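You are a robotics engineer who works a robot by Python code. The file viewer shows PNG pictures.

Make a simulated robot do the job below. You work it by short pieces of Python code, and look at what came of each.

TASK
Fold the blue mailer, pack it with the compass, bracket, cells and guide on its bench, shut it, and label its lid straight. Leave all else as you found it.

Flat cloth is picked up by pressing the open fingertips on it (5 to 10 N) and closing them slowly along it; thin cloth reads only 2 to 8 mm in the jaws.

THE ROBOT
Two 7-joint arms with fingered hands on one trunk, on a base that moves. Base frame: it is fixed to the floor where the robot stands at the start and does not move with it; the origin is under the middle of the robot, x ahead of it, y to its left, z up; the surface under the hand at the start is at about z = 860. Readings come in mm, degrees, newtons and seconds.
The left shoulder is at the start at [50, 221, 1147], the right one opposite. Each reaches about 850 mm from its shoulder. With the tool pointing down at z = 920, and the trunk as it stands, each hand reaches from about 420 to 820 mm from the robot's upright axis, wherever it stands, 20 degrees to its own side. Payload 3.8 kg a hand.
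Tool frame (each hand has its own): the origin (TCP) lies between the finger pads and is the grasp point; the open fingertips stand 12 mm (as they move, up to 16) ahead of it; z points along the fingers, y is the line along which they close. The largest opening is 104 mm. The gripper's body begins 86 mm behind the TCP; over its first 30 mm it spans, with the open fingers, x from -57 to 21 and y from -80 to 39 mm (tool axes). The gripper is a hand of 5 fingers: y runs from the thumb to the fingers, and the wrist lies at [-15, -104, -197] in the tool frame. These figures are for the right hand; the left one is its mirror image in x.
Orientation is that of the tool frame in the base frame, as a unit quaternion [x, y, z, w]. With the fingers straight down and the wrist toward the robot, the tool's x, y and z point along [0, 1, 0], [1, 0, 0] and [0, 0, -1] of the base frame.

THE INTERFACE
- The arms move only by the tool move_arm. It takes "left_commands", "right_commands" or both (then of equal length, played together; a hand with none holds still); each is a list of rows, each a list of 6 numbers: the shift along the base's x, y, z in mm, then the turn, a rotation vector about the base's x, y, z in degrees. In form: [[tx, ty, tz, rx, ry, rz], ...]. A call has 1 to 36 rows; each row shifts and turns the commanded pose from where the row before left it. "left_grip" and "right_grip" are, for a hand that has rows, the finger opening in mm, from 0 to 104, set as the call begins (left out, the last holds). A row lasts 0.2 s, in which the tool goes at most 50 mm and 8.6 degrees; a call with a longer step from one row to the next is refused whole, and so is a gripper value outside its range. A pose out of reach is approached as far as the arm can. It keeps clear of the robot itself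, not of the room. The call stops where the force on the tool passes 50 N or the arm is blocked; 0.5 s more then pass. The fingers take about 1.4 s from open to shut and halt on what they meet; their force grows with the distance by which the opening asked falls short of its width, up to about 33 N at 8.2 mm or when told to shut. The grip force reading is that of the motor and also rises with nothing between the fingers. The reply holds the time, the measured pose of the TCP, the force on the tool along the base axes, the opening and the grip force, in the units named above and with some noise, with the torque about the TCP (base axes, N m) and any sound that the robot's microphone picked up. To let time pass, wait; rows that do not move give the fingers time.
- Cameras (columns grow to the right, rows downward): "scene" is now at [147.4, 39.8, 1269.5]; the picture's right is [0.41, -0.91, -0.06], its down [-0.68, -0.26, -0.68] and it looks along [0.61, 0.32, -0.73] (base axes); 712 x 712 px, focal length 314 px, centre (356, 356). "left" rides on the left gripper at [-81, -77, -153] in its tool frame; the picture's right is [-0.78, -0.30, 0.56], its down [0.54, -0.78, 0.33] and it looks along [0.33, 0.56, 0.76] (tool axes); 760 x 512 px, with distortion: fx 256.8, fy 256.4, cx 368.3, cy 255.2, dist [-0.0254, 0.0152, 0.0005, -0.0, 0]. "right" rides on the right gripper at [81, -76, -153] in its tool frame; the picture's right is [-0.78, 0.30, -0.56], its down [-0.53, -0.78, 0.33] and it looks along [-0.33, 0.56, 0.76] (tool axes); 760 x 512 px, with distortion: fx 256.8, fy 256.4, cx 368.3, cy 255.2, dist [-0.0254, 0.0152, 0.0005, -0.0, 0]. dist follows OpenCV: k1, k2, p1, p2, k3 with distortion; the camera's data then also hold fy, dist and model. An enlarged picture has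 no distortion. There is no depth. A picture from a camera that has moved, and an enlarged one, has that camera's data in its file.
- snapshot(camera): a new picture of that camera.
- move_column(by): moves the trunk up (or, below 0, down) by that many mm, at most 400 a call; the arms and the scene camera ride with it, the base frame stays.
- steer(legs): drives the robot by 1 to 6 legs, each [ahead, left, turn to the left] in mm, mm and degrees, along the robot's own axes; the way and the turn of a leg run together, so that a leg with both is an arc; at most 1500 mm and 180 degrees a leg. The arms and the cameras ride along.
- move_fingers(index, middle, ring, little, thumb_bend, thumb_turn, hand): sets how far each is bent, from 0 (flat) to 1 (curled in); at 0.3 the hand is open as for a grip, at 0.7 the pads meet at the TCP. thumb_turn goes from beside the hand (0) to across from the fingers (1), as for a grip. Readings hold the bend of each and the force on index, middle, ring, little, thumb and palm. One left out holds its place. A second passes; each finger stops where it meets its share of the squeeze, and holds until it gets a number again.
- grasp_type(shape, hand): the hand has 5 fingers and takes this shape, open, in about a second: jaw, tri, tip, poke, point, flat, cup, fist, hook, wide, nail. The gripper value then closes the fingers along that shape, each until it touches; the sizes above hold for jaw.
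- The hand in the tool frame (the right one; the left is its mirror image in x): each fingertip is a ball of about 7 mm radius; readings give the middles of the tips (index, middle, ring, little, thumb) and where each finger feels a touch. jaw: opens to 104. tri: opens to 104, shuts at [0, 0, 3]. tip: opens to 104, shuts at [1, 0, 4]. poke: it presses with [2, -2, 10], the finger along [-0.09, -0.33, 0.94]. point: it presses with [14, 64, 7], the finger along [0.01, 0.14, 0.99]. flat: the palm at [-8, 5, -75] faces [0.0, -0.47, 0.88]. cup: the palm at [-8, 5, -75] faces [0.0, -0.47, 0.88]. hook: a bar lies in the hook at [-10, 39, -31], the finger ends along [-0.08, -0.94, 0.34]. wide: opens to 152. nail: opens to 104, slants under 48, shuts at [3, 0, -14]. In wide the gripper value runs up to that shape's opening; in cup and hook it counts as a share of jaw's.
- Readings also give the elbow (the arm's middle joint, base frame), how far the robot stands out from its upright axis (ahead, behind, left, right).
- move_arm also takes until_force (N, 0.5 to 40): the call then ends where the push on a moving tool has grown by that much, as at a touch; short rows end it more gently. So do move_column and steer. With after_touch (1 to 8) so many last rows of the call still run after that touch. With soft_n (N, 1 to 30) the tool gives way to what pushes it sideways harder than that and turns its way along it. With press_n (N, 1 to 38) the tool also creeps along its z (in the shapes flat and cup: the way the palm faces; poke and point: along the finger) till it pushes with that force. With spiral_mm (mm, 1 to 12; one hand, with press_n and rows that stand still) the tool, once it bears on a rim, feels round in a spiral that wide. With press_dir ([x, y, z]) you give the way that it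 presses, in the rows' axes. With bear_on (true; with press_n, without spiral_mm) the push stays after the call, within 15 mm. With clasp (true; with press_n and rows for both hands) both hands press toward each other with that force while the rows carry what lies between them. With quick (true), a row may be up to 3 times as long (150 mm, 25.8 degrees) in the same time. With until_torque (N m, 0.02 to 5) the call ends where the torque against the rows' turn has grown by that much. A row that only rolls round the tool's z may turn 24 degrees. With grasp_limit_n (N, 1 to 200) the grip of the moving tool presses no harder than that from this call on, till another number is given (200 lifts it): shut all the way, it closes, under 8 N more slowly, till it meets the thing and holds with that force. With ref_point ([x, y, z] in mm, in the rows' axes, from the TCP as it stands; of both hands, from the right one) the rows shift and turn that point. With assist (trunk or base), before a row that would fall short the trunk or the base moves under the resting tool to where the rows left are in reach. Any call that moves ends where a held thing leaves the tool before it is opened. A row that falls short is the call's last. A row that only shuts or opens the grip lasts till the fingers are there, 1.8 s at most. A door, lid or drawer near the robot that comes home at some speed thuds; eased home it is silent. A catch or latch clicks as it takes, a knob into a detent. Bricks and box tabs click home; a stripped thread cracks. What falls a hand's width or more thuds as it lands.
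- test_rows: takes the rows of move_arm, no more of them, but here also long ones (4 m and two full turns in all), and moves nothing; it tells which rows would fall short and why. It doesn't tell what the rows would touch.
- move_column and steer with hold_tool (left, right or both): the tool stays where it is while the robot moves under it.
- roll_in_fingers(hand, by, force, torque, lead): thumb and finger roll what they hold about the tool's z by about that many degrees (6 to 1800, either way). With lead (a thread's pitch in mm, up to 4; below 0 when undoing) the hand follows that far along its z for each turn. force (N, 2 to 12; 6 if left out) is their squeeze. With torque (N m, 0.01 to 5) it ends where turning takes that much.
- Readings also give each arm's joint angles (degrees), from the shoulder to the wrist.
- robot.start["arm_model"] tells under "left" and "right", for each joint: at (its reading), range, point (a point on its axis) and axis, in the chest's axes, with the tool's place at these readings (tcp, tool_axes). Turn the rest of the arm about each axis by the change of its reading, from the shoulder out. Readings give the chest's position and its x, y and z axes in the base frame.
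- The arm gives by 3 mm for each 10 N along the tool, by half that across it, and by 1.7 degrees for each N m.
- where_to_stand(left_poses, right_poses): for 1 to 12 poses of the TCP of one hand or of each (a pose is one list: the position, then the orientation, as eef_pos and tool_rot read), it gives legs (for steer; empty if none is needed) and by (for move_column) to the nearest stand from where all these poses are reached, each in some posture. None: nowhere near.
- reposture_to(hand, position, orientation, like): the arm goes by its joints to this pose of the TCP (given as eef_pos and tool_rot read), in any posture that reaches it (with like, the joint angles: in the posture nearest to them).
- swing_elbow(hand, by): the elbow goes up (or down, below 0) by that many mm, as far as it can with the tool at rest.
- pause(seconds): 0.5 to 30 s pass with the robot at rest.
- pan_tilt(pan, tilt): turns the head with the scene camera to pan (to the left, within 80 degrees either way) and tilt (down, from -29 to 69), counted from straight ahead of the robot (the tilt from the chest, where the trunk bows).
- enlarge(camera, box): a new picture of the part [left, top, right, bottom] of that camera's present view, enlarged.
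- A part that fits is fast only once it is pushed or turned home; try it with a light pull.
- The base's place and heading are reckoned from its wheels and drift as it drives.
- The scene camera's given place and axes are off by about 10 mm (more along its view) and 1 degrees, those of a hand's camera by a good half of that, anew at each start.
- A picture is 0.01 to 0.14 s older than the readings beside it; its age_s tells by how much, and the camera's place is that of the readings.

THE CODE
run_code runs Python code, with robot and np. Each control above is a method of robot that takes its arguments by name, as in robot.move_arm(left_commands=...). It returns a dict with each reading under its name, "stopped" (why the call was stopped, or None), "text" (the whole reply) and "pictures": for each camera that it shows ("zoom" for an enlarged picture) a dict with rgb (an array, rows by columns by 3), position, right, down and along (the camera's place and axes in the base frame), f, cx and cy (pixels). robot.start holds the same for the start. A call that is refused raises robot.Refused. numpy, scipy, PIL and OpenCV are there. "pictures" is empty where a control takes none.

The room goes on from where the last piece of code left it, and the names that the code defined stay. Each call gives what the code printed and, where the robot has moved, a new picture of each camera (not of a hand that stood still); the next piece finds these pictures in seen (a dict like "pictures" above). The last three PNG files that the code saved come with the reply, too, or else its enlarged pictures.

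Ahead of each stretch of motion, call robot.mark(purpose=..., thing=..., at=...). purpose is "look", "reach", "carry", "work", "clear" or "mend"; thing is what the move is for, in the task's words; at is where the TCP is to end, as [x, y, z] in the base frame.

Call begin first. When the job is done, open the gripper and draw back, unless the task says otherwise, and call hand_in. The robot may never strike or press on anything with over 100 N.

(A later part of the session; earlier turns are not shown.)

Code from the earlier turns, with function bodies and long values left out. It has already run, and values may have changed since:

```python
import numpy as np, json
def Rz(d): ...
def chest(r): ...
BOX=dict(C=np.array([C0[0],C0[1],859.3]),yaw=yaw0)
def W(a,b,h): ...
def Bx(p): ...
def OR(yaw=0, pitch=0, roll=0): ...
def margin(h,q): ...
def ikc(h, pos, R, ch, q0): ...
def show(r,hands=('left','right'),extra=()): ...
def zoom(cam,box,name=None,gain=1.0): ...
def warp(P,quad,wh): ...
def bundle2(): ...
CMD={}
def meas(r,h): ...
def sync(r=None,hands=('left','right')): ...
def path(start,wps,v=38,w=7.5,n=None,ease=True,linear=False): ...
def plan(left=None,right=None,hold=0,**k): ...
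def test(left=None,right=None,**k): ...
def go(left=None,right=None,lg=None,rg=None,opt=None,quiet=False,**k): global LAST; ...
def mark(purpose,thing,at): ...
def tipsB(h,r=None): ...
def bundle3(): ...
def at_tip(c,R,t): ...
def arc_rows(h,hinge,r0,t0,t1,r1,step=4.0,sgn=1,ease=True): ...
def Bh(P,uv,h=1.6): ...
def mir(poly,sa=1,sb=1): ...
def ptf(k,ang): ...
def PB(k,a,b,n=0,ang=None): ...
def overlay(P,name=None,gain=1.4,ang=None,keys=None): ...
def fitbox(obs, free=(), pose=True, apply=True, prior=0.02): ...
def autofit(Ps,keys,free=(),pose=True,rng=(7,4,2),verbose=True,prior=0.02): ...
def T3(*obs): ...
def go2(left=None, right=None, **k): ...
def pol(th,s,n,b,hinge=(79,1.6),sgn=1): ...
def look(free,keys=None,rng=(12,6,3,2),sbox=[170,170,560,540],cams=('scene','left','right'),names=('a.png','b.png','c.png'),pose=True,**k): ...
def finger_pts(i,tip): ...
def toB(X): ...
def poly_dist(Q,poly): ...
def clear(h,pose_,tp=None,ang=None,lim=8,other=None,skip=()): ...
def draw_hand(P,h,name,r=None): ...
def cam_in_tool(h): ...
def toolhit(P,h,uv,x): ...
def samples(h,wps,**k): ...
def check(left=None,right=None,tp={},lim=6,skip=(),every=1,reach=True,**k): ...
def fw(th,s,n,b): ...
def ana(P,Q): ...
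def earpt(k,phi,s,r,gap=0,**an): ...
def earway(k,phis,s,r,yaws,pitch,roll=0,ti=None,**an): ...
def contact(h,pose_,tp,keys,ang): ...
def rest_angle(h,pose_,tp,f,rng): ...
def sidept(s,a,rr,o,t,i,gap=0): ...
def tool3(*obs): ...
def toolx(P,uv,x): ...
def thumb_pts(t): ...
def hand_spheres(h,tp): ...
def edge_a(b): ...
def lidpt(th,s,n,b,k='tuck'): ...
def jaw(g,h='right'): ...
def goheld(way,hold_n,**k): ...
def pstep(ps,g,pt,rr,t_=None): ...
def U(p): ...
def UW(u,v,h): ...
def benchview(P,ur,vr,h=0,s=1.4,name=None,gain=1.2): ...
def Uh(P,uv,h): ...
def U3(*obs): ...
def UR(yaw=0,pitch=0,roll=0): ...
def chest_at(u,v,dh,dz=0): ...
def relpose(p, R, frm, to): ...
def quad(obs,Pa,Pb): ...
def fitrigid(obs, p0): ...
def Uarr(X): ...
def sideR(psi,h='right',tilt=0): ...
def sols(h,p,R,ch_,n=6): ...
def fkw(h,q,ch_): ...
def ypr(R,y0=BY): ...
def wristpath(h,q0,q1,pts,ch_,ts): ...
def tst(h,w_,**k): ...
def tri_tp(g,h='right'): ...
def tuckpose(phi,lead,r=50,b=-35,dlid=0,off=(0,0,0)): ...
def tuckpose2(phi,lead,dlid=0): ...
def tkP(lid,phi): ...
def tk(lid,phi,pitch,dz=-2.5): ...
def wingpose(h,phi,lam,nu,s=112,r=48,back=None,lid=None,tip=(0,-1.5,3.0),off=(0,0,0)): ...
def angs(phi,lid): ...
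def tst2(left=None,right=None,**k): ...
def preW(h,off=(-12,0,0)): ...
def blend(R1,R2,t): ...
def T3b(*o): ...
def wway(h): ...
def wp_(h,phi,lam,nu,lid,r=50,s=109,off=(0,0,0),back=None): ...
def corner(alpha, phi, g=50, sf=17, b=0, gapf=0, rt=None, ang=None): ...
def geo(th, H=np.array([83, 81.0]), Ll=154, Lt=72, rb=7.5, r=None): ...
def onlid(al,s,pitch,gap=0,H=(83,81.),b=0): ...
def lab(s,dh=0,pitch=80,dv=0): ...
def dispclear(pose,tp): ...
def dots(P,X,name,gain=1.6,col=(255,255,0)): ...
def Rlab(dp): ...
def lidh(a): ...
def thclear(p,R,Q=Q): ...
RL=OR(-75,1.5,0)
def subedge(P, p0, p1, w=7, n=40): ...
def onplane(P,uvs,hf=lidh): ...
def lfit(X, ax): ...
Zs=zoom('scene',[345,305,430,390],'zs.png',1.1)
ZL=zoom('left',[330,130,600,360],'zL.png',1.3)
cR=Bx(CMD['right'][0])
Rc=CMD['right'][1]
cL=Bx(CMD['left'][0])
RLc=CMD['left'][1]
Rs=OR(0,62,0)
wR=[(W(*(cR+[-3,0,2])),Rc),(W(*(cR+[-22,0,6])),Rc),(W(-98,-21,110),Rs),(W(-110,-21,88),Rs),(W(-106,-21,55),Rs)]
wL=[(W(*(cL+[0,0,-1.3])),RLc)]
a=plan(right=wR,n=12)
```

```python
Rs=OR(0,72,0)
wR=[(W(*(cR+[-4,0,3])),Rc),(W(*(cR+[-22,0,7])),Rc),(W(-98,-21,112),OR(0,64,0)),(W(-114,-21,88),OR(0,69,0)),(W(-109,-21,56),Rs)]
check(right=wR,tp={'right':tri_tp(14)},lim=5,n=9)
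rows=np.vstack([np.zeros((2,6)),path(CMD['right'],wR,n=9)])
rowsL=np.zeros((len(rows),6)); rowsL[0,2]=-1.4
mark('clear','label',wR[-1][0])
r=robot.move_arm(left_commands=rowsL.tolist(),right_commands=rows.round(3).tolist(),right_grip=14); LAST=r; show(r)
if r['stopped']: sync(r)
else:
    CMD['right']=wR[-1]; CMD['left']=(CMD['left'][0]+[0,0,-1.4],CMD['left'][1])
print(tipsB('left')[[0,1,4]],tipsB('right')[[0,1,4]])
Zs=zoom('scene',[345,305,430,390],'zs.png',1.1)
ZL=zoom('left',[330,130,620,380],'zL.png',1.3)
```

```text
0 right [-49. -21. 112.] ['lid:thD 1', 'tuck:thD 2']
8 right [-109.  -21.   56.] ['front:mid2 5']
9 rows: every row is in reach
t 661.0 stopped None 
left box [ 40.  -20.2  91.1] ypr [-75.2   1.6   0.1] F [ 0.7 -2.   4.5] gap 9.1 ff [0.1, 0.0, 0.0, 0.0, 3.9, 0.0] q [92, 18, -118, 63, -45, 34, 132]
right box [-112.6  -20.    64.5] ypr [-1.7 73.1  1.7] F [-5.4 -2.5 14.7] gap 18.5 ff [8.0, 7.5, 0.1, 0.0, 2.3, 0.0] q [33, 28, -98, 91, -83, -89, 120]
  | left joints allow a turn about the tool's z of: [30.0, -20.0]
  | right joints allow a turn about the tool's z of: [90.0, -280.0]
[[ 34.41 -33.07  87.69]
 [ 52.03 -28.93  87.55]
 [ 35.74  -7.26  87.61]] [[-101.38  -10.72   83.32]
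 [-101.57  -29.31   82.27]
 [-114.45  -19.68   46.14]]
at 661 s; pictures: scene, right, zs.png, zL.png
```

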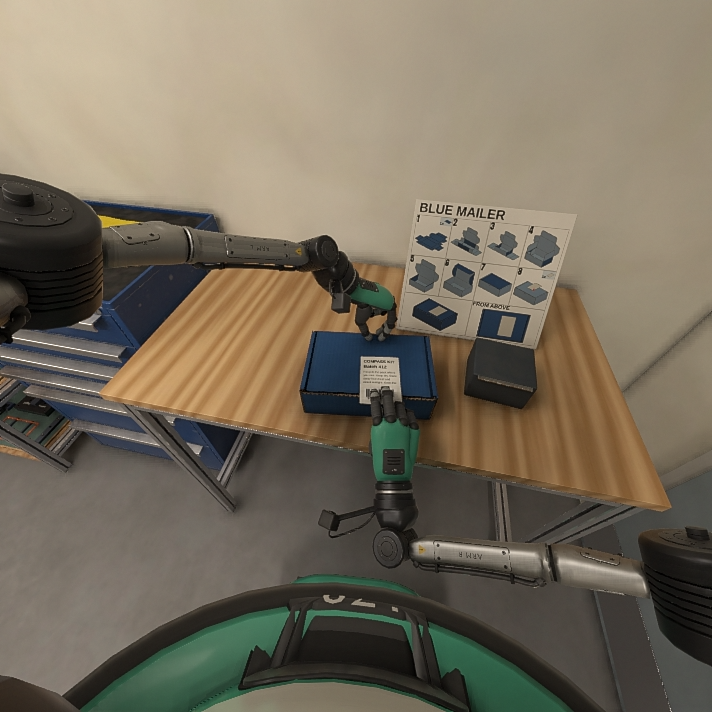

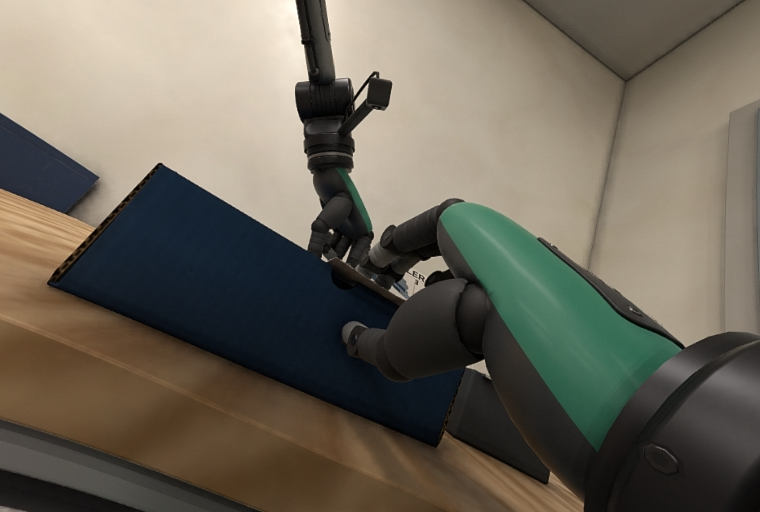

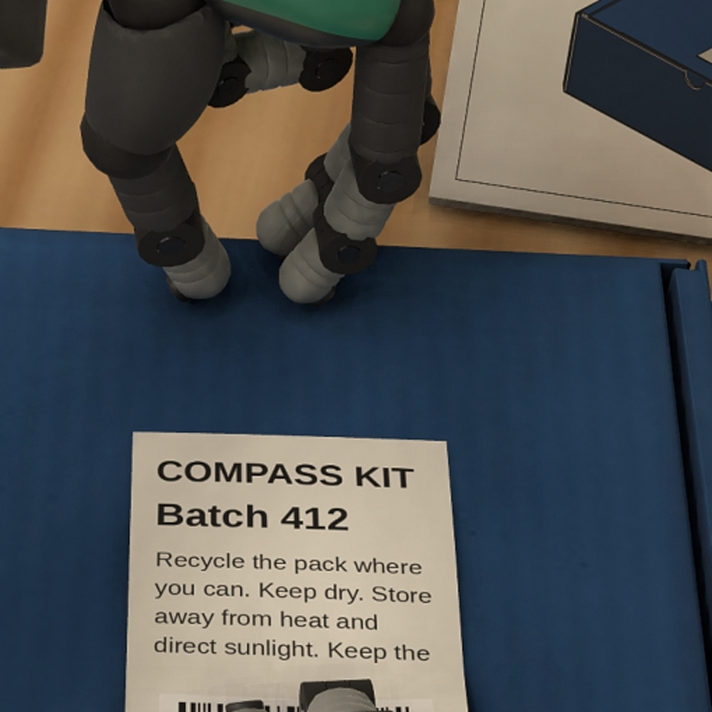

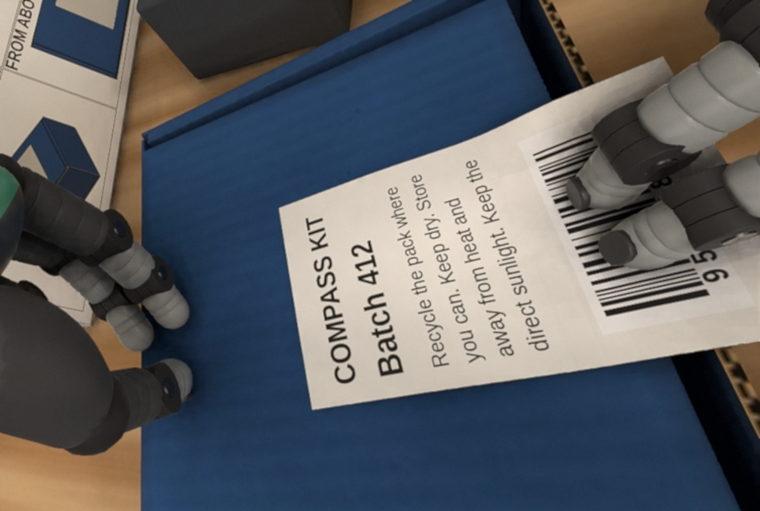

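```python
print(r['text'])
ZR=zoom('right',[290,220,440,370],'zr.png',2.2)
Zs=zoom('scene',[290,300,450,460],'zs.png',1.4)
ZL=zoom('left',[470,100,740,340],'zL.png',1.5)
```

```text
clock: 661.0
left_eef_pos: [575.1, 71.0, 951.1]
left_tool_rot: [0.99, 0.138, 0.003, 0.014]
left_ft_force: [0.7, -2.0, 4.5]
left_moment: [0.07, 0.07, -0.01]
left_finger_gap: 9.1
left_grasp_force: 0.1
left_shape: tri
left_bend: [0.66, 0.67, 0.95, 0.96, 0.66, 1.0]
left_finger forces: [0.1, 0.0, 0.0, 0.0, 3.9, 0.0]
left_fingertips: [[-8.7, 10.9, 3.7], [9.4, 11.4, 3.9], [24.4, -6.0, -56.4], [36.3, -8.7, -61.9], [-0.8, -13.7, 3.1]]
left_touch: [-, -, -, -, [-3.5, -17.2, 11.4]]
left_joint angles: [91.8, 18.2, -118.0, 63.2, -45.4, 34.0, 131.6]
left_elbow: [335.2, 383.6, 1277.1]
right_eef_pos: [422.5, 68.4, 924.5]
right_tool_rot: [0.565, 0.571, 0.427, 0.415]
right_ft_force: [-5.4, -2.6, 14.7]
right_moment: [0.02, -0.15, -0.01]
right_finger_gap: 18.5
right_grasp_force: 3.0
right_shape: tri
right_bend: [0.58, 0.58, 0.95, 0.96, 0.63, 1.0]
right_finger forces: [8.0, 7.5, 0.1, 0.0, 2.3, 0.0]
right_fingertips: [[9.5, 21.2, 5.3], [-9.1, 20.3, 5.4], [-24.9, -6.7, -54.7], [-35.9, -7.3, -62.0], [0.2, -18.1, 3.6]]
right_touch: [[9.9, 16.0, 5.3], [-8.5, 17.2, 6.1], -, -, [-6.3, -19.0, 12.6]]
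right_joint angles: [32.8, 27.8, -98.4, 91.3, -82.6, -88.6, 119.9]
right_elbow: [130.5, -221.6, 1051.6]
left joints allow a turn about the tool's z of: [30.0, -20.0]
right joints allow a turn about the tool's z of: [90.0, -280.0]
trunk travel left (down, up): [-358.0, 98.0]
robot x, y, heading: [6.3, 120.8, -4.6]
stands out: [635.0, 353.0, 367.0, 401.0]
chest position: [-16.8, 122.3, 1288.3]
chest axes: [[0.9962, -0.0834, -0.0246], [0.0834, 0.9965, 0.0004], [0.0245, -0.0025, 0.9997]]
head pan, tilt: [5.0, 46.1]
at 661 s; pictures: zr.png, zs.png, zL.png
```

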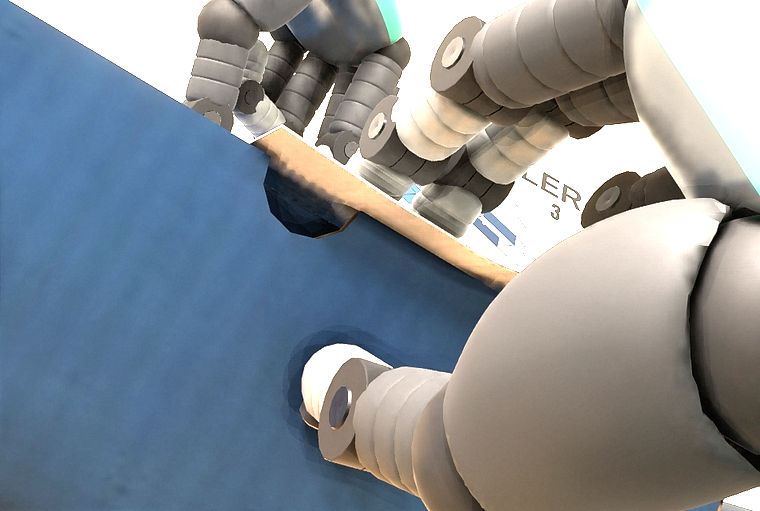

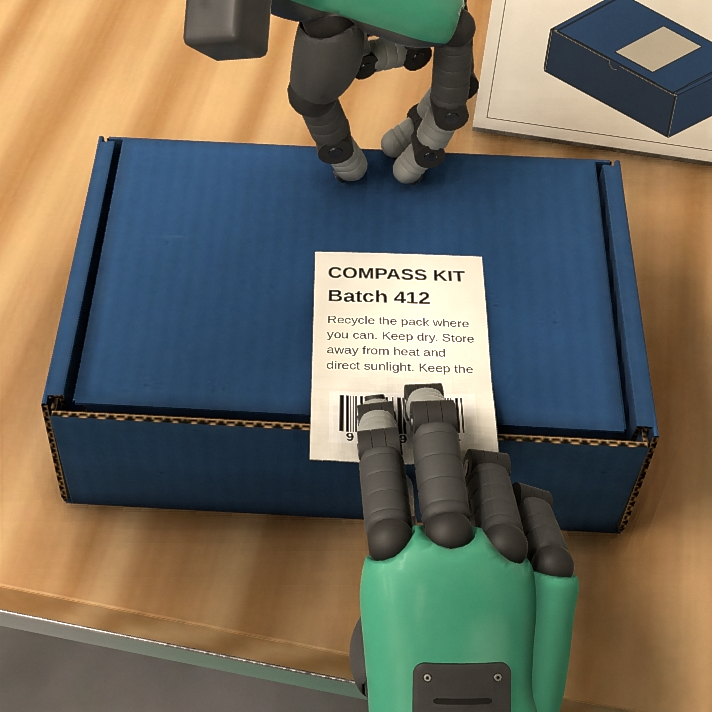

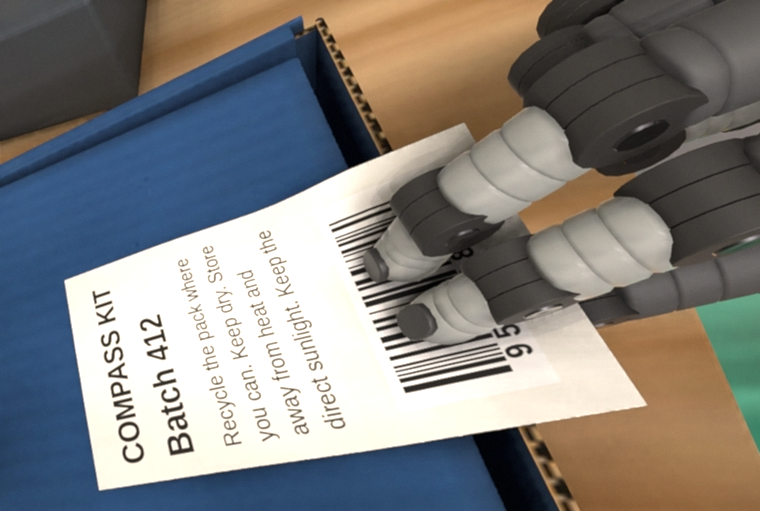

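```python
for n,uv,h in [('lid BL',(122,139),80),('lid BR',(597,162),80),('lid FL',(75,402),76),('lid FR',(625,432),76),('wall FL',(55,415),78),('wall FR',(645,447),78),('bot FL',(66,503),0),('bot FR',(622,533),0),('lab FL',(315,252),78),('lab FR',(483,256.5),78),('lab NL',(310,460),78)]:
    print(n,Bh(Zs,uv,h))
print('FL',T3b((Zs,(315,252)),(ZL,(99,490))),'FR',T3b((Zs,(483,256.5)),(ZL,(64,281))))
print('NL',T3b((Zs,(310,460)),(ZL,(647,406))),T3b((Zs,(310,460)),(ZL,(647,406)),(ZR,(283,125))))
print('lid FR',T3b((Zs,(625,432)),(ZL,(299,59))))
print('NR',Bh(ZL,(466,123),78))
print('wall@label left',Bh(ZL,(527,426),78),Bh(ZL,(536,425),78),'crease@label left',Bh(ZL,(473,433),75.5))
print('touch',[np.round(Bx(meas(LAST,'right')[0]+meas(LAST,'right')[1]@np.array(t)),1) for t in LAST['right_touch'] if t is not None and not isinstance(t,str)])
print('L touch',[np.round(Bx(meas(LAST,'left')[0]+meas(LAST,'left')[1]@np.array(t)),1) for t in LAST['left_touch'] if t is not None and not isinstance(t,str)])
```

```text
lid BL [ 64.8 106.6  80. ]
lid BR [  49.1 -124.4   80. ]
lid FL [-89.8 115.5  76. ]
lid FR [-105.4 -112.6   76. ]
wall FL [-97.7 122.8  78. ]
wall FR [-114.1 -118.9   78. ]
bot FL [-91.8 127.4   0. ]
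bot FR [-108.3 -125.1    0. ]
lab FL [-7.6 13.5 78. ]
lab FR [-10.3 -63.2  78. ]
lab NL [-120.    17.9   78. ]
FL (array([-2.9, 12.9, 73. ]), array([0.4, 0.4])) FR (array([ -6.8, -64.5,  74.9]), array([0.8, 0.8]))
NL (array([-120.1,   17.8,   78.2]), array([0.1, 0.1])) (array([-120.5,   18.1,   80.4]), array([1. , 1. , 0.9]))
lid FR (array([-102.6, -114.2,   72.7]), array([0.7, 0.7]))
NR [-124.5  -61.9   78. ]
wall@label left [-102.1   17.4   78. ] [-103.5   17.5   78. ] crease@label left [-93.6  16.3  75.5]
touch [array([-102.9,  -10.3,   78.4]), array([-101.8,  -28.7,   79.1]), array([-106.1,  -26.2,   42.6])]
L touch [array([32.3, -4.8, 79.2])]
at 661 s; pictures: none, as the robot has not moved
```

```python
old=np.array([[81.6,114.5],[82.1,-116.8],[-73.8,113.1],[-73.7,-118.4]])
new=np.array([Bh(Zs,uv,h)[:2] for uv,h in [((122,139),81),((597,162),81),((75,402),78),((625,432),78)]])
def rig(old,new):
    mo,mn=old.mean(0),new.mean(0); A=old-mo; B_=new-mn
    th=np.arctan2((A[:,0]*B_[:,1]-A[:,1]*B_[:,0]).sum(),(A*B_).sum()); Rm=Rz(np.degrees(th))[:2,:2]
    return np.degrees(th),mn-Rm@mo,np.round(new-(A@Rm.T+mn),1)
th,t,res=rig(old,new); print(th,t,res)
BOXprev=dict(BOX)
BOX['C']=W(t[0],t[1],0); BOX['yaw']=BOX['yaw']+th; RB=Rz(BOX['yaw'])
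show(LAST); print(tipsB('right')[[0,1,4]],tipsB('left')[[0,1,4]]); print('CMD',Bx(CMD['right'][0]),Bx(CMD['left'][0]))
print('FL',Bh(Zs,(315,252),77.5),'FR',Bh(Zs,(483,256.5),77.5),'NL',Bh(Zs,(310,460),78.5),'NR',Bh(ZL,(466,123),78.5))
print('wall',Bh(Zs,(55,415),78),Bh(Zs,(645,447),78),'U centre',U(BOX['C']))
```

```text
-4.114192045636328 [-25.43  -1.46] [[-0.4 -0.5]
 [ 0.  -0.2]
 [-0.3 -1.5]
 [ 0.6  2.3]]
t 661.0 stopped None 
left box [ 66.6 -14.   91.1] ypr [-71.1   1.6   0.1] F [ 0.8 -2.   4.5] gap 9.1 ff [0.1, 0.0, 0.0, 0.0, 3.9, 0.0] q [92, 18, -118, 63, -45, 34, 132]
right box [-85.6 -24.8  64.5] ypr [ 2.4 73.1  1.7] F [-5.3 -2.9 14.7] gap 18.5 ff [8.0, 7.5, 0.1, 0.0, 2.3, 0.0] q [33, 28, -98, 91, -83, -89, 120]
  | left joints allow a turn about the tool's z of: [30.0, -20.0]
  | right joints allow a turn about the tool's z of: [90.0, -280.0]
[[-75.09 -14.68  83.32]
 [-73.95 -33.24  82.27]
 [-87.48 -24.56  46.14]] [[ 61.95 -27.23  87.69]
 [ 79.23 -21.84  87.55]
 [ 61.43  -1.4   87.61]]
CMD [-81.95 -25.48  56.  ] [ 68.39 -11.91  91.5 ]
FL [17.2 16.2 77.5] FR [ 19.9 -60.6  77.5] NL [-96.   12.5  78.5] NR [-94.4 -67.1  78.5]
wall [-81.  118.7  78. ] [ -80.1 -123.5   78. ] U centre [ 134.6 -136.     0. ]
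at 661 s; pictures: none, as the robot has not moved
```

```python
Rp=OR(1.9,80,0); Rc=CMD['right'][1]
w=[(W(-87,-25.8,68),blend(Rc,Rp,0.3)),(W(-91.3,-26.5,81.5),Rp)]
mark('mend','label',w[-1][0])
r=go2(right=w,n=5,hold=1)
print(tipsB('right')[[0,1,4]])
ZR=zoom('right',[290,220,440,370],'zr.png',2.2)
Zs=zoom('scene',[340,335,440,435],'zs.png',1.2)
ZL=zoom('left',[400,100,760,360],'zL.png',1.4)
```

```text
t 663.0 stopped stopped in row 6 (right hand): the held thing left the tool; the commanded pose is now the measured one 
left box [ 69.  -12.   92.2] ypr [-71.1   1.6   0. ] F [-0.3 -0.1  1.7] gap 9.0 ff [0.0, 0.1, 0.0, 0.0, 1.3, 0.0] q [92, 18, -118, 63, -46, 34, 132]
right box [-90.4 -26.7  82.6] ypr [ 0.9 79.7  1. ] F [-0.8  0.3  0. ] gap 12.8 ff [0.0, 0.0, 0.0, 0.1, 0.0, 0.1] q [32, 26, -98, 90, -88, -94, 119]
  | right joints allow a turn about the tool's z of: [80.0, -270.0]
  | stopped in row 6 (right hand): the held thing left the tool; the commanded pose is now the measured one
t 663.7 stopped None 
left box [ 69.  -12.   91.7] ypr [-71.1   1.6   0. ] F [-0.1  0.7  2.4] gap 5.7 ff [0.0, 0.0, 0.0, 0.0, 2.5, 0.0] q [92, 18, -118, 63, -45, 34, 132]
right box [-91.7 -26.2  82.4] ypr [ 0.6 79.7  1.4] F [-0.3  0.6 -0.6] gap 14.4 ff [0.0, 0.0, 0.1, 0.0, 0.0, 0.1] q [32, 26, -98, 90, -88, -94, 119]
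  | right joints allow a turn about the tool's z of: [80.0, -270.0]
[[-85.69 -16.95  95.32]
 [-84.71 -33.83  95.68]
 [-90.82 -26.32  67.  ]]
at 664 s; pictures: scene, right, left, zr.png, zs.png, zL.png
```

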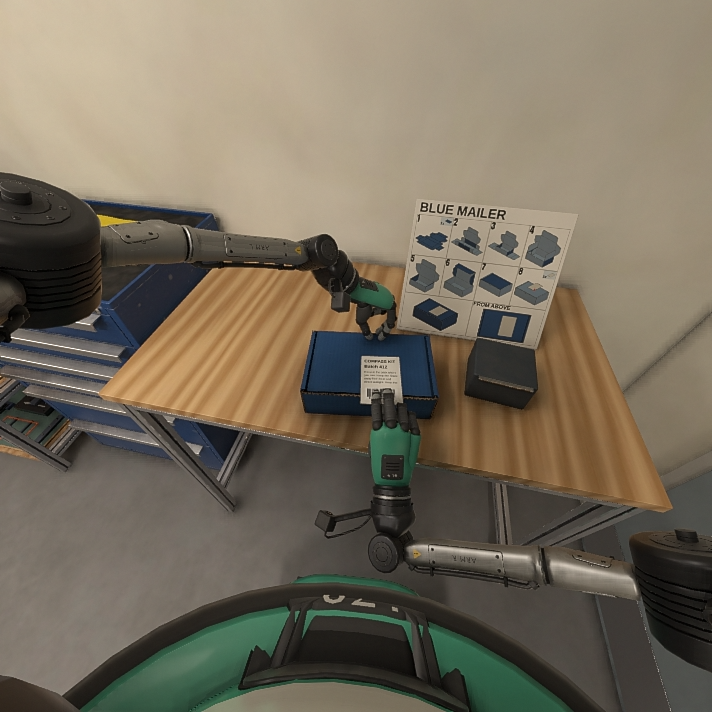

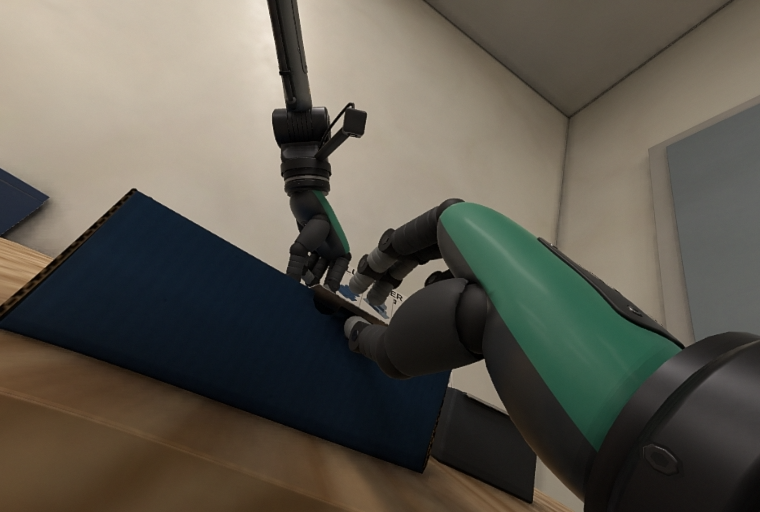

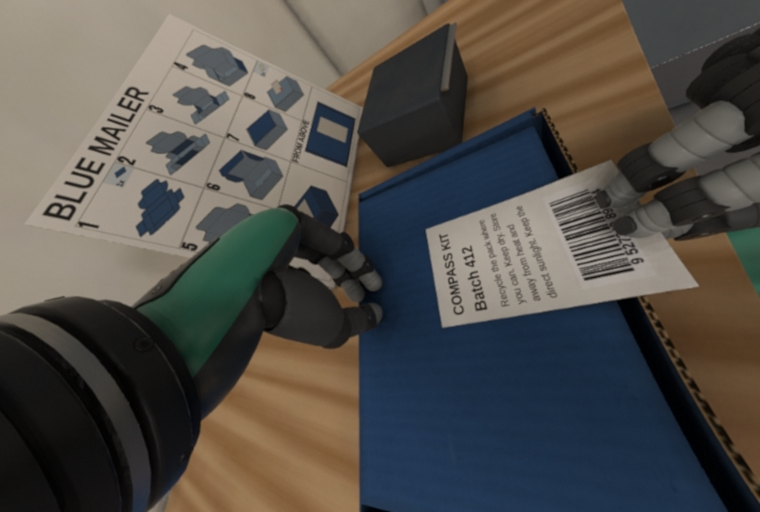

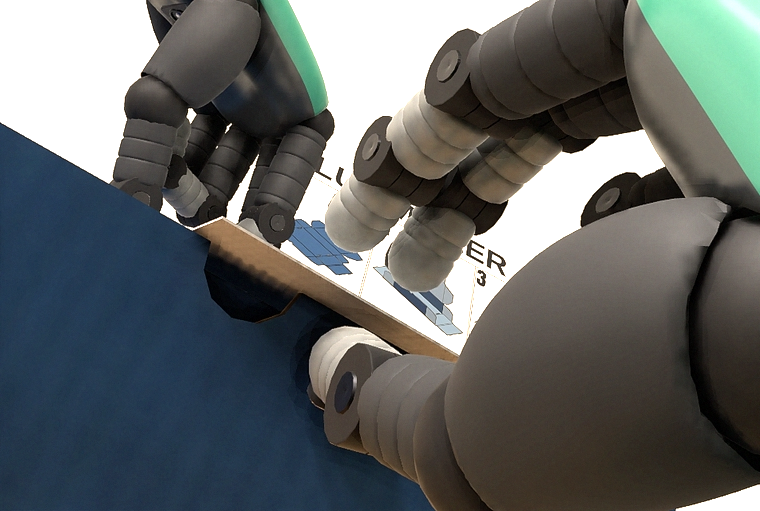

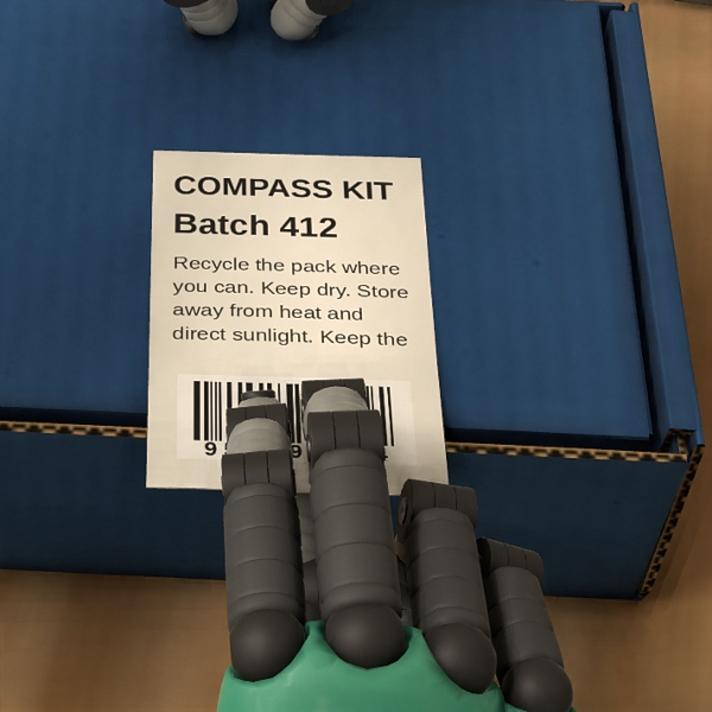

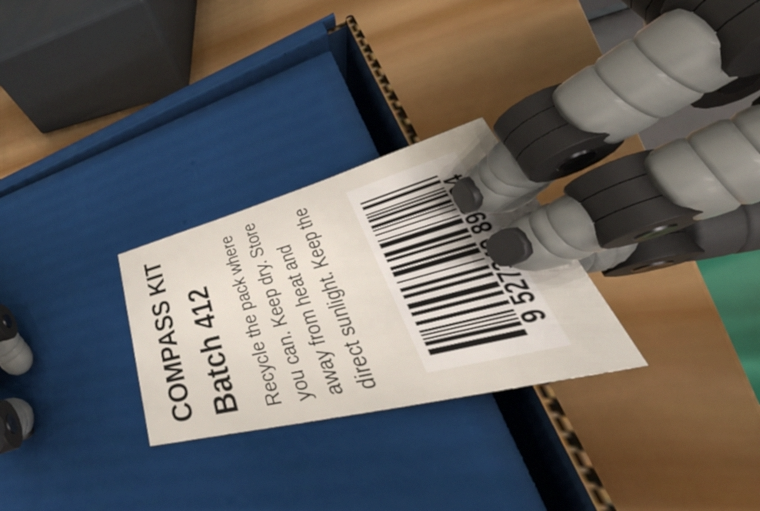

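```python
pk=(W(-91.0,-26.4,81.5),Rp)
mark('mend','label',pk[0])
r=go(right=[CMD['right']],n=1,rg=0,opt=dict(grasp_limit_n=6))
print(tipsB('right')[[0,1,4]],r['right_fingertips'],r['right_touch'])
ZR=zoom('right',[290,220,440,370],'zr.png',2.2)
ZL=zoom('left',[400,100,760,360],'zL.png',1.4)
```

```text
t 665.2 stopped None 
left box [ 69.1 -12.   91.3] ypr [-71.1   1.6   0. ] F [-0.1  0.7  2. ] gap 7.7 ff [0.0, 0.2, 0.0, 0.0, 1.8, 0.0] q [92, 18, -118, 63, -45, 34, 132]
right box [-91.4 -26.2  82.4] ypr [ 1.3 79.8  0.8] F [0.9 0.3 0.1] gap 0.1 ff [2.5, 2.7, 0.0, 0.0, 4.0, 0.0] q [32, 26, -98, 90, -88, -94, 119]
  | right joints allow a turn about the tool's z of: [80.0, -270.0]
[[-86.86 -18.24  85.92]
 [-85.96 -34.22  86.03]
 [-90.14 -26.63  73.95]] [[7.8, 4.3, 4.1], [-8.2, 4.5, 4.4], [-24.7, -6.7, -59.7], [-35.8, -8.2, -66.4], [-0.5, -8.1, 2.7]] [[7.7, -1.4, 3.7], [-8.2, -0.7, 3.9], None, None, [-0.9, -1.9, 2.0]]
at 665 s; pictures: scene, right, zr.png, zL.png
```

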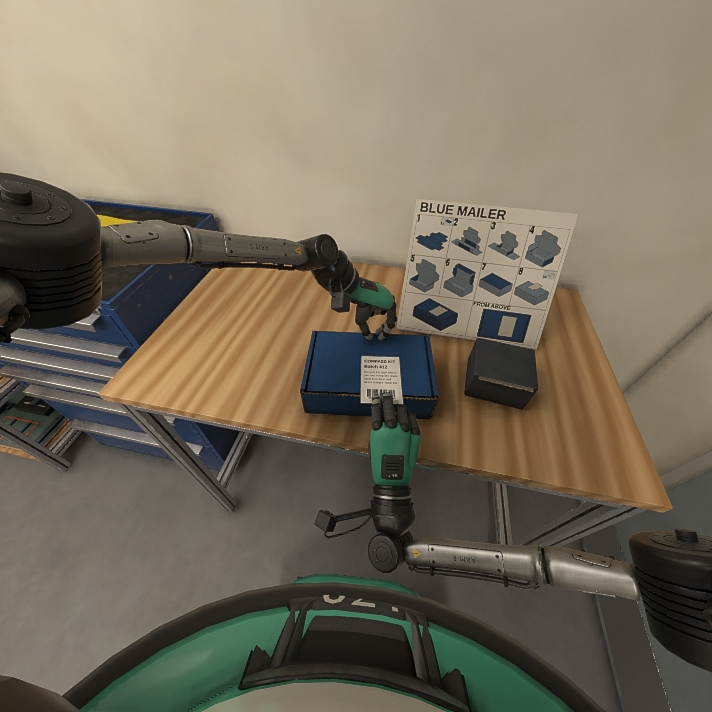

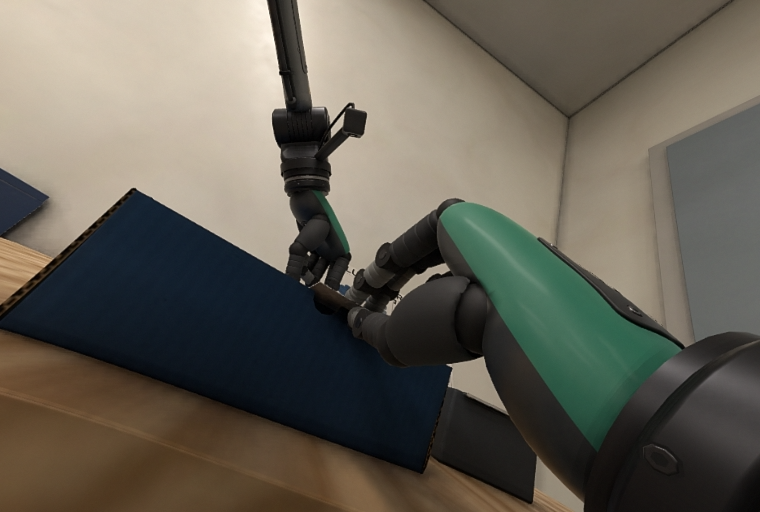

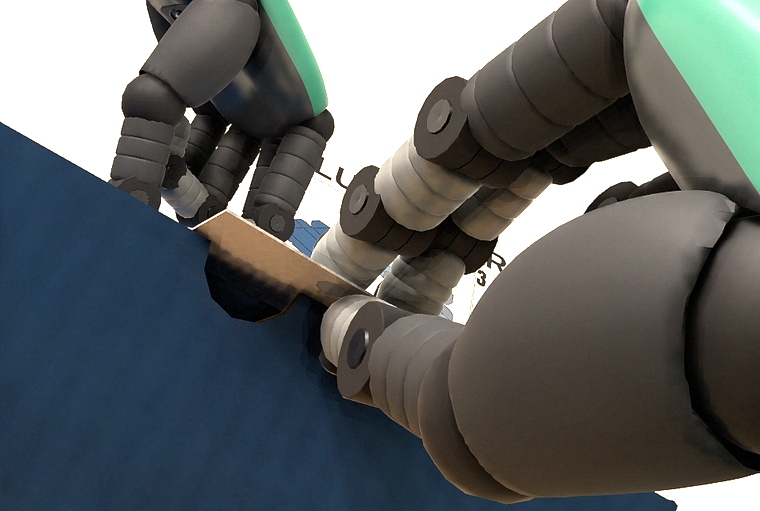

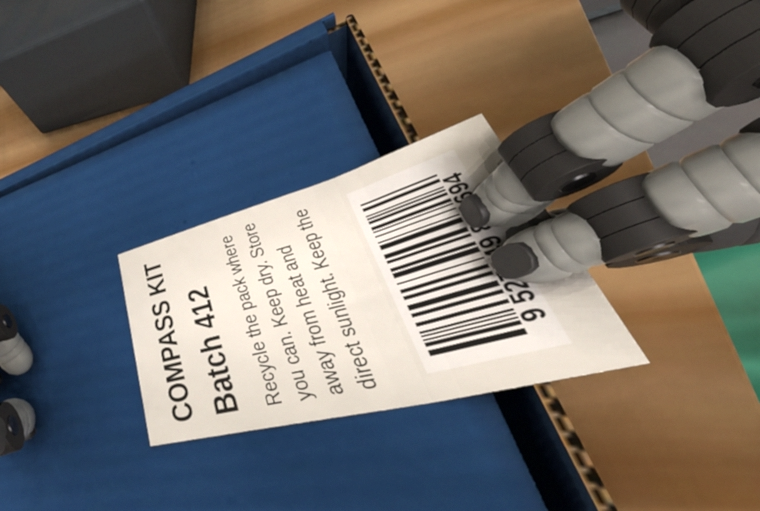

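```python
w=[(W(-90.8,-26.4,92),Rp),(W(-88,-26.2,106),OR(1.9,81,0))]
mark('mend','label',w[-1][0])
r=go(right=w,n=5,opt=dict(until_force=2.5))
ZR=zoom('right',[240,220,440,390],'zr.png',2.0)
ZL=zoom('left',[400,60,760,360],'zL.png',1.4)
```

```text
t 667.2 stopped stopped in row 5 (right hand): the force on the tool changed by as much as was asked; the commanded pose now lies on the row's line, as far along as the tool got 
left box [ 70.  -10.7  91.4] ypr [-71.1   1.6   0. ] F [-0.4  1.3  2. ] gap 8.7 ff [0.1, 0.0, 0.0, 0.1, 1.9, 0.1] q [92, 18, -118, 63, -45, 34, 132]
right box [-88.2 -27.7 106.7] ypr [ 1.7 80.7  0.1] F [ 0.7  0.3 -0.8] gap 0.1 ff [1.9, 2.4, 0.0, 0.0, 4.5, 0.0] q [33, 28, -98, 94, -88, -93, 116]
  | right joints allow a turn about the tool's z of: [90.0, -270.0]
  | stopped in row 5 (right hand): the force on the tool changed by as much as was asked; the commanded pose now lies on the row's line, as far along as the tool got
at 667 s; pictures: scene, right, zr.png, zL.png
```

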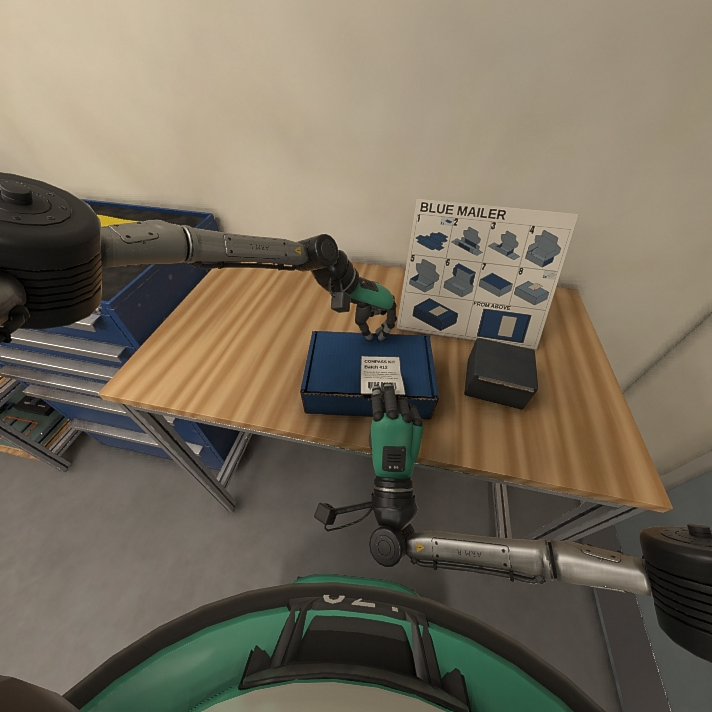

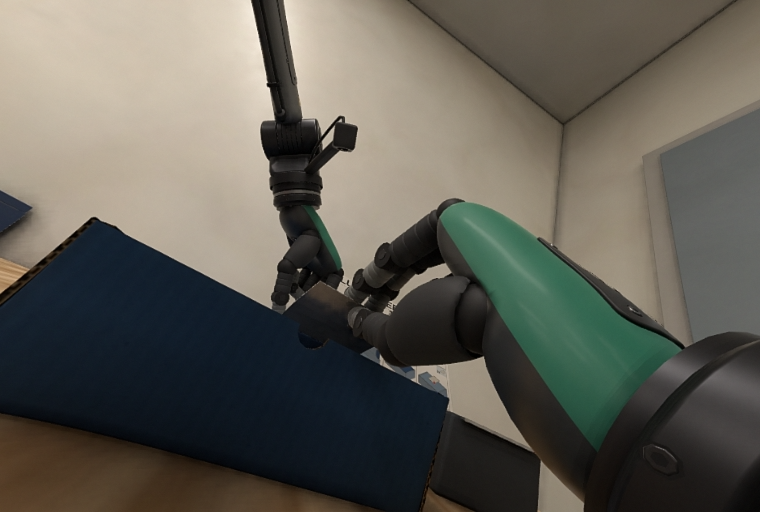

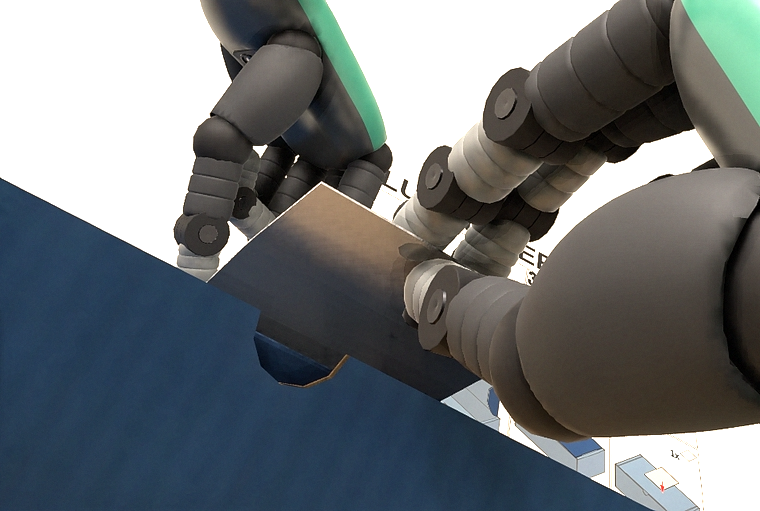

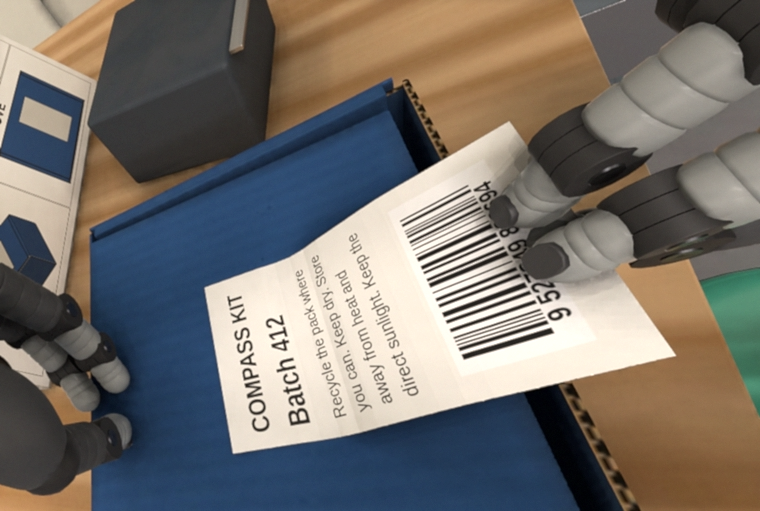

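```python
RL=OR(-74,1.5,0)
wL=[(W(68,-5,101),CMD['left'][1]),(W(50,40,106),RL),(W(15,66,101),RL),(W(8,68,92.5),RL)]
check(left=wL,tp={'left':np.array(LAST['left_fingertips'])},lim=10,skip=('lid','back','wL','tuck'))
mark('mend','label',W(8,68,89))
r=go2(left=wL,n=6,quiet=True); print(r['stopped'])
r=go(left=[CMD['left']],n=1,hold=4,opt=dict(press_n=10,bear_on=True))
print(tipsB('left')[[0,1,4]],r['left_touch'])
Zs=zoom('scene',[290,300,450,460],'zs.png',1.4)
ZL=zoom('left',[300,60,700,360],'zL.png',1.4)
```

```text
4 rows: every row is in reach
None
t 670.0 stopped None 
left box [10.3 68.  89.4] ypr [-73.8   1.4   0.3] F [-2.   2.4 10.8] gap 9.0 ff [0.0, 0.3, 0.1, 0.0, 10.4, 0.0] q [97, 36, -122, 86, -50, 30, 130]
right box [-88.4 -27.5 106.7] ypr [ 1.5 80.8  0.5] F [ 1.9  0.1 -1.5] gap 0.1 ff [1.8, 2.3, 0.0, 0.0, 4.4, 0.1] q [33, 28, -98, 94, -88, -93, 116]
  | left joints allow a turn about the tool's z of: [80.0, -20.0]
[[ 5.04 55.02 85.93]
 [21.76 59.12 85.33]
 [ 6.69 79.14 86.01]] [None, None, None, None, [-4.3, -15.3, 11.9]]
at 670 s; pictures: scene, left, zs.png, zL.png
```

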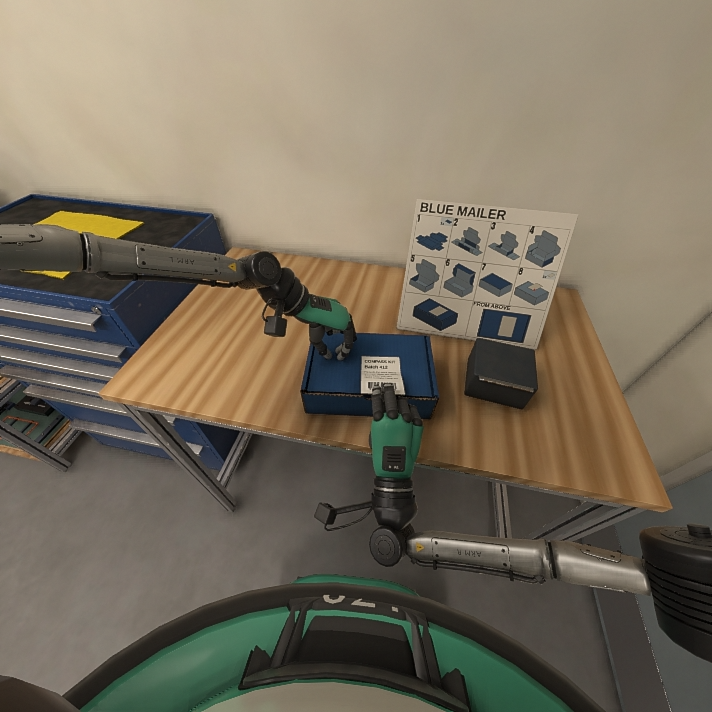

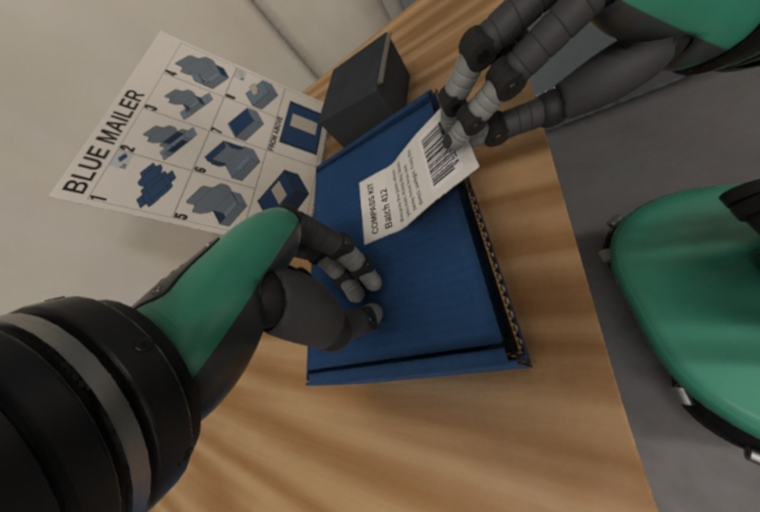

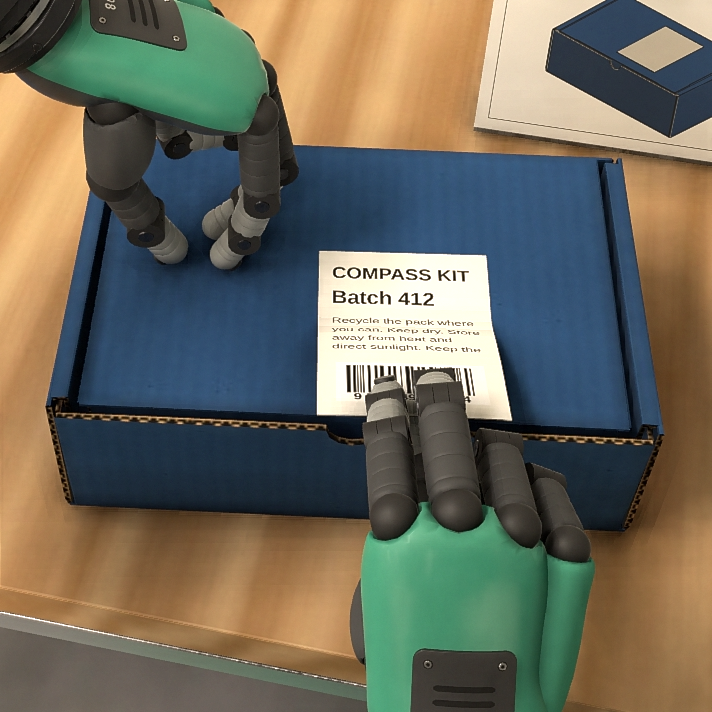

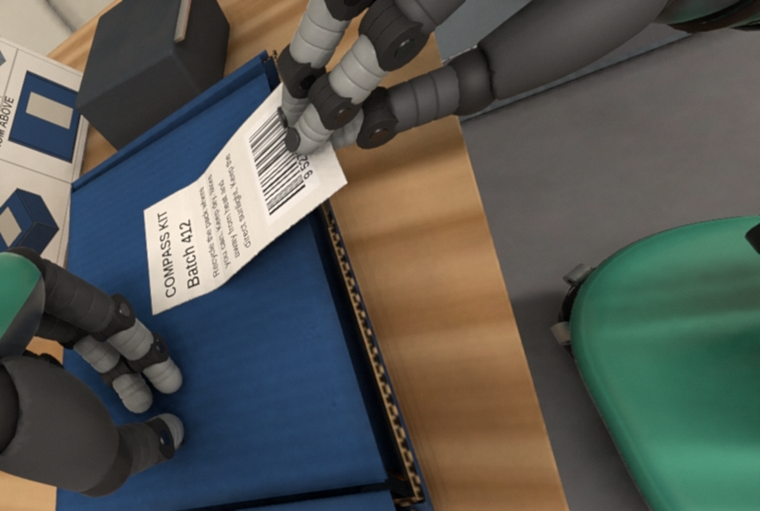

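```python
def arcp(ang,rad,pitch): return (W(-19.5-rad*np.cos(np.radians(ang)),-26.5+ang/55*1.5,77.5+rad*np.sin(np.radians(ang))),OR(1.9,pitch,0))
w=[arcp(32,72.5,75),arcp(45,71.5,66),arcp(57,71,58)]
w2=[(W(-52,-24.5,152),OR(1.9,56,0)),(W(-47,-24,172),OR(1.9,56,0))]
check(right=w+w2,tp={'right':np.array(LAST['right_fingertips'])},lim=15,skip=('lid','front','tuck'))
mark('mend','label',w2[-1][0])
r=go(right=w,n=5)
if not r['stopped']:
    r=go(right=w2,n=8,ease=False,opt=dict(until_force=6))
print(r['right_fingertips'])
Zs=zoom('scene',[290,280,450,440],'zs.png',1.4)
ZL=zoom('left',[300,0,700,300],'zL.png',1.4)
```

```text
5 rows: every row is in reach
t 672.2 stopped None 
left box [10.2 67.6 89.9] ypr [-73.8   1.5   0.3] F [-1.3  1.7 10.4] gap 7.1 ff [0.0, 0.0, 0.0, 0.1, 10.4, 0.0] q [97, 36, -122, 86, -50, 30, 130]
right box [-58.3 -23.5 136.1] ypr [ 2.2 58.2 -0.3] F [ 0.9 -2.9  0.3] gap 0.1 ff [2.9, 2.6, 0.0, 0.1, 4.9, 0.0] q [36, 35, -88, 114, -60, -80, 98]
  | right joints allow a turn about the tool's z of: [140.0, -320.0]
t 674.4 stopped None 
left box [10.3 68.  89.5] ypr [-73.7   1.6   0.2] F [-1.7  1.6 11.2] gap 9.0 ff [0.0, 0.0, 0.1, 0.0, 11.8, 0.0] q [97, 36, -122, 85, -50, 30, 130]
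right box [-49.4 -22.2 170.3] ypr [ 1.8 56.5  0.1] F [-0.1 -0.5 -0.3] gap 0.1 ff [2.5, 2.4, 0.0, 0.0, 5.4, 0.0] q [39, 35, -85, 119, -54, -80, 93]
  | right joints allow a turn about the tool's z of: [120.0, -140.0]
[[9.5, 3.0, 3.6], [-9.1, 5.0, 3.4], [-25.0, -5.3, -67.0], [-37.0, -5.8, -70.0], [-0.3, -8.1, 3.2]]
at 674 s; pictures: scene, right, zs.png, zL.png
```

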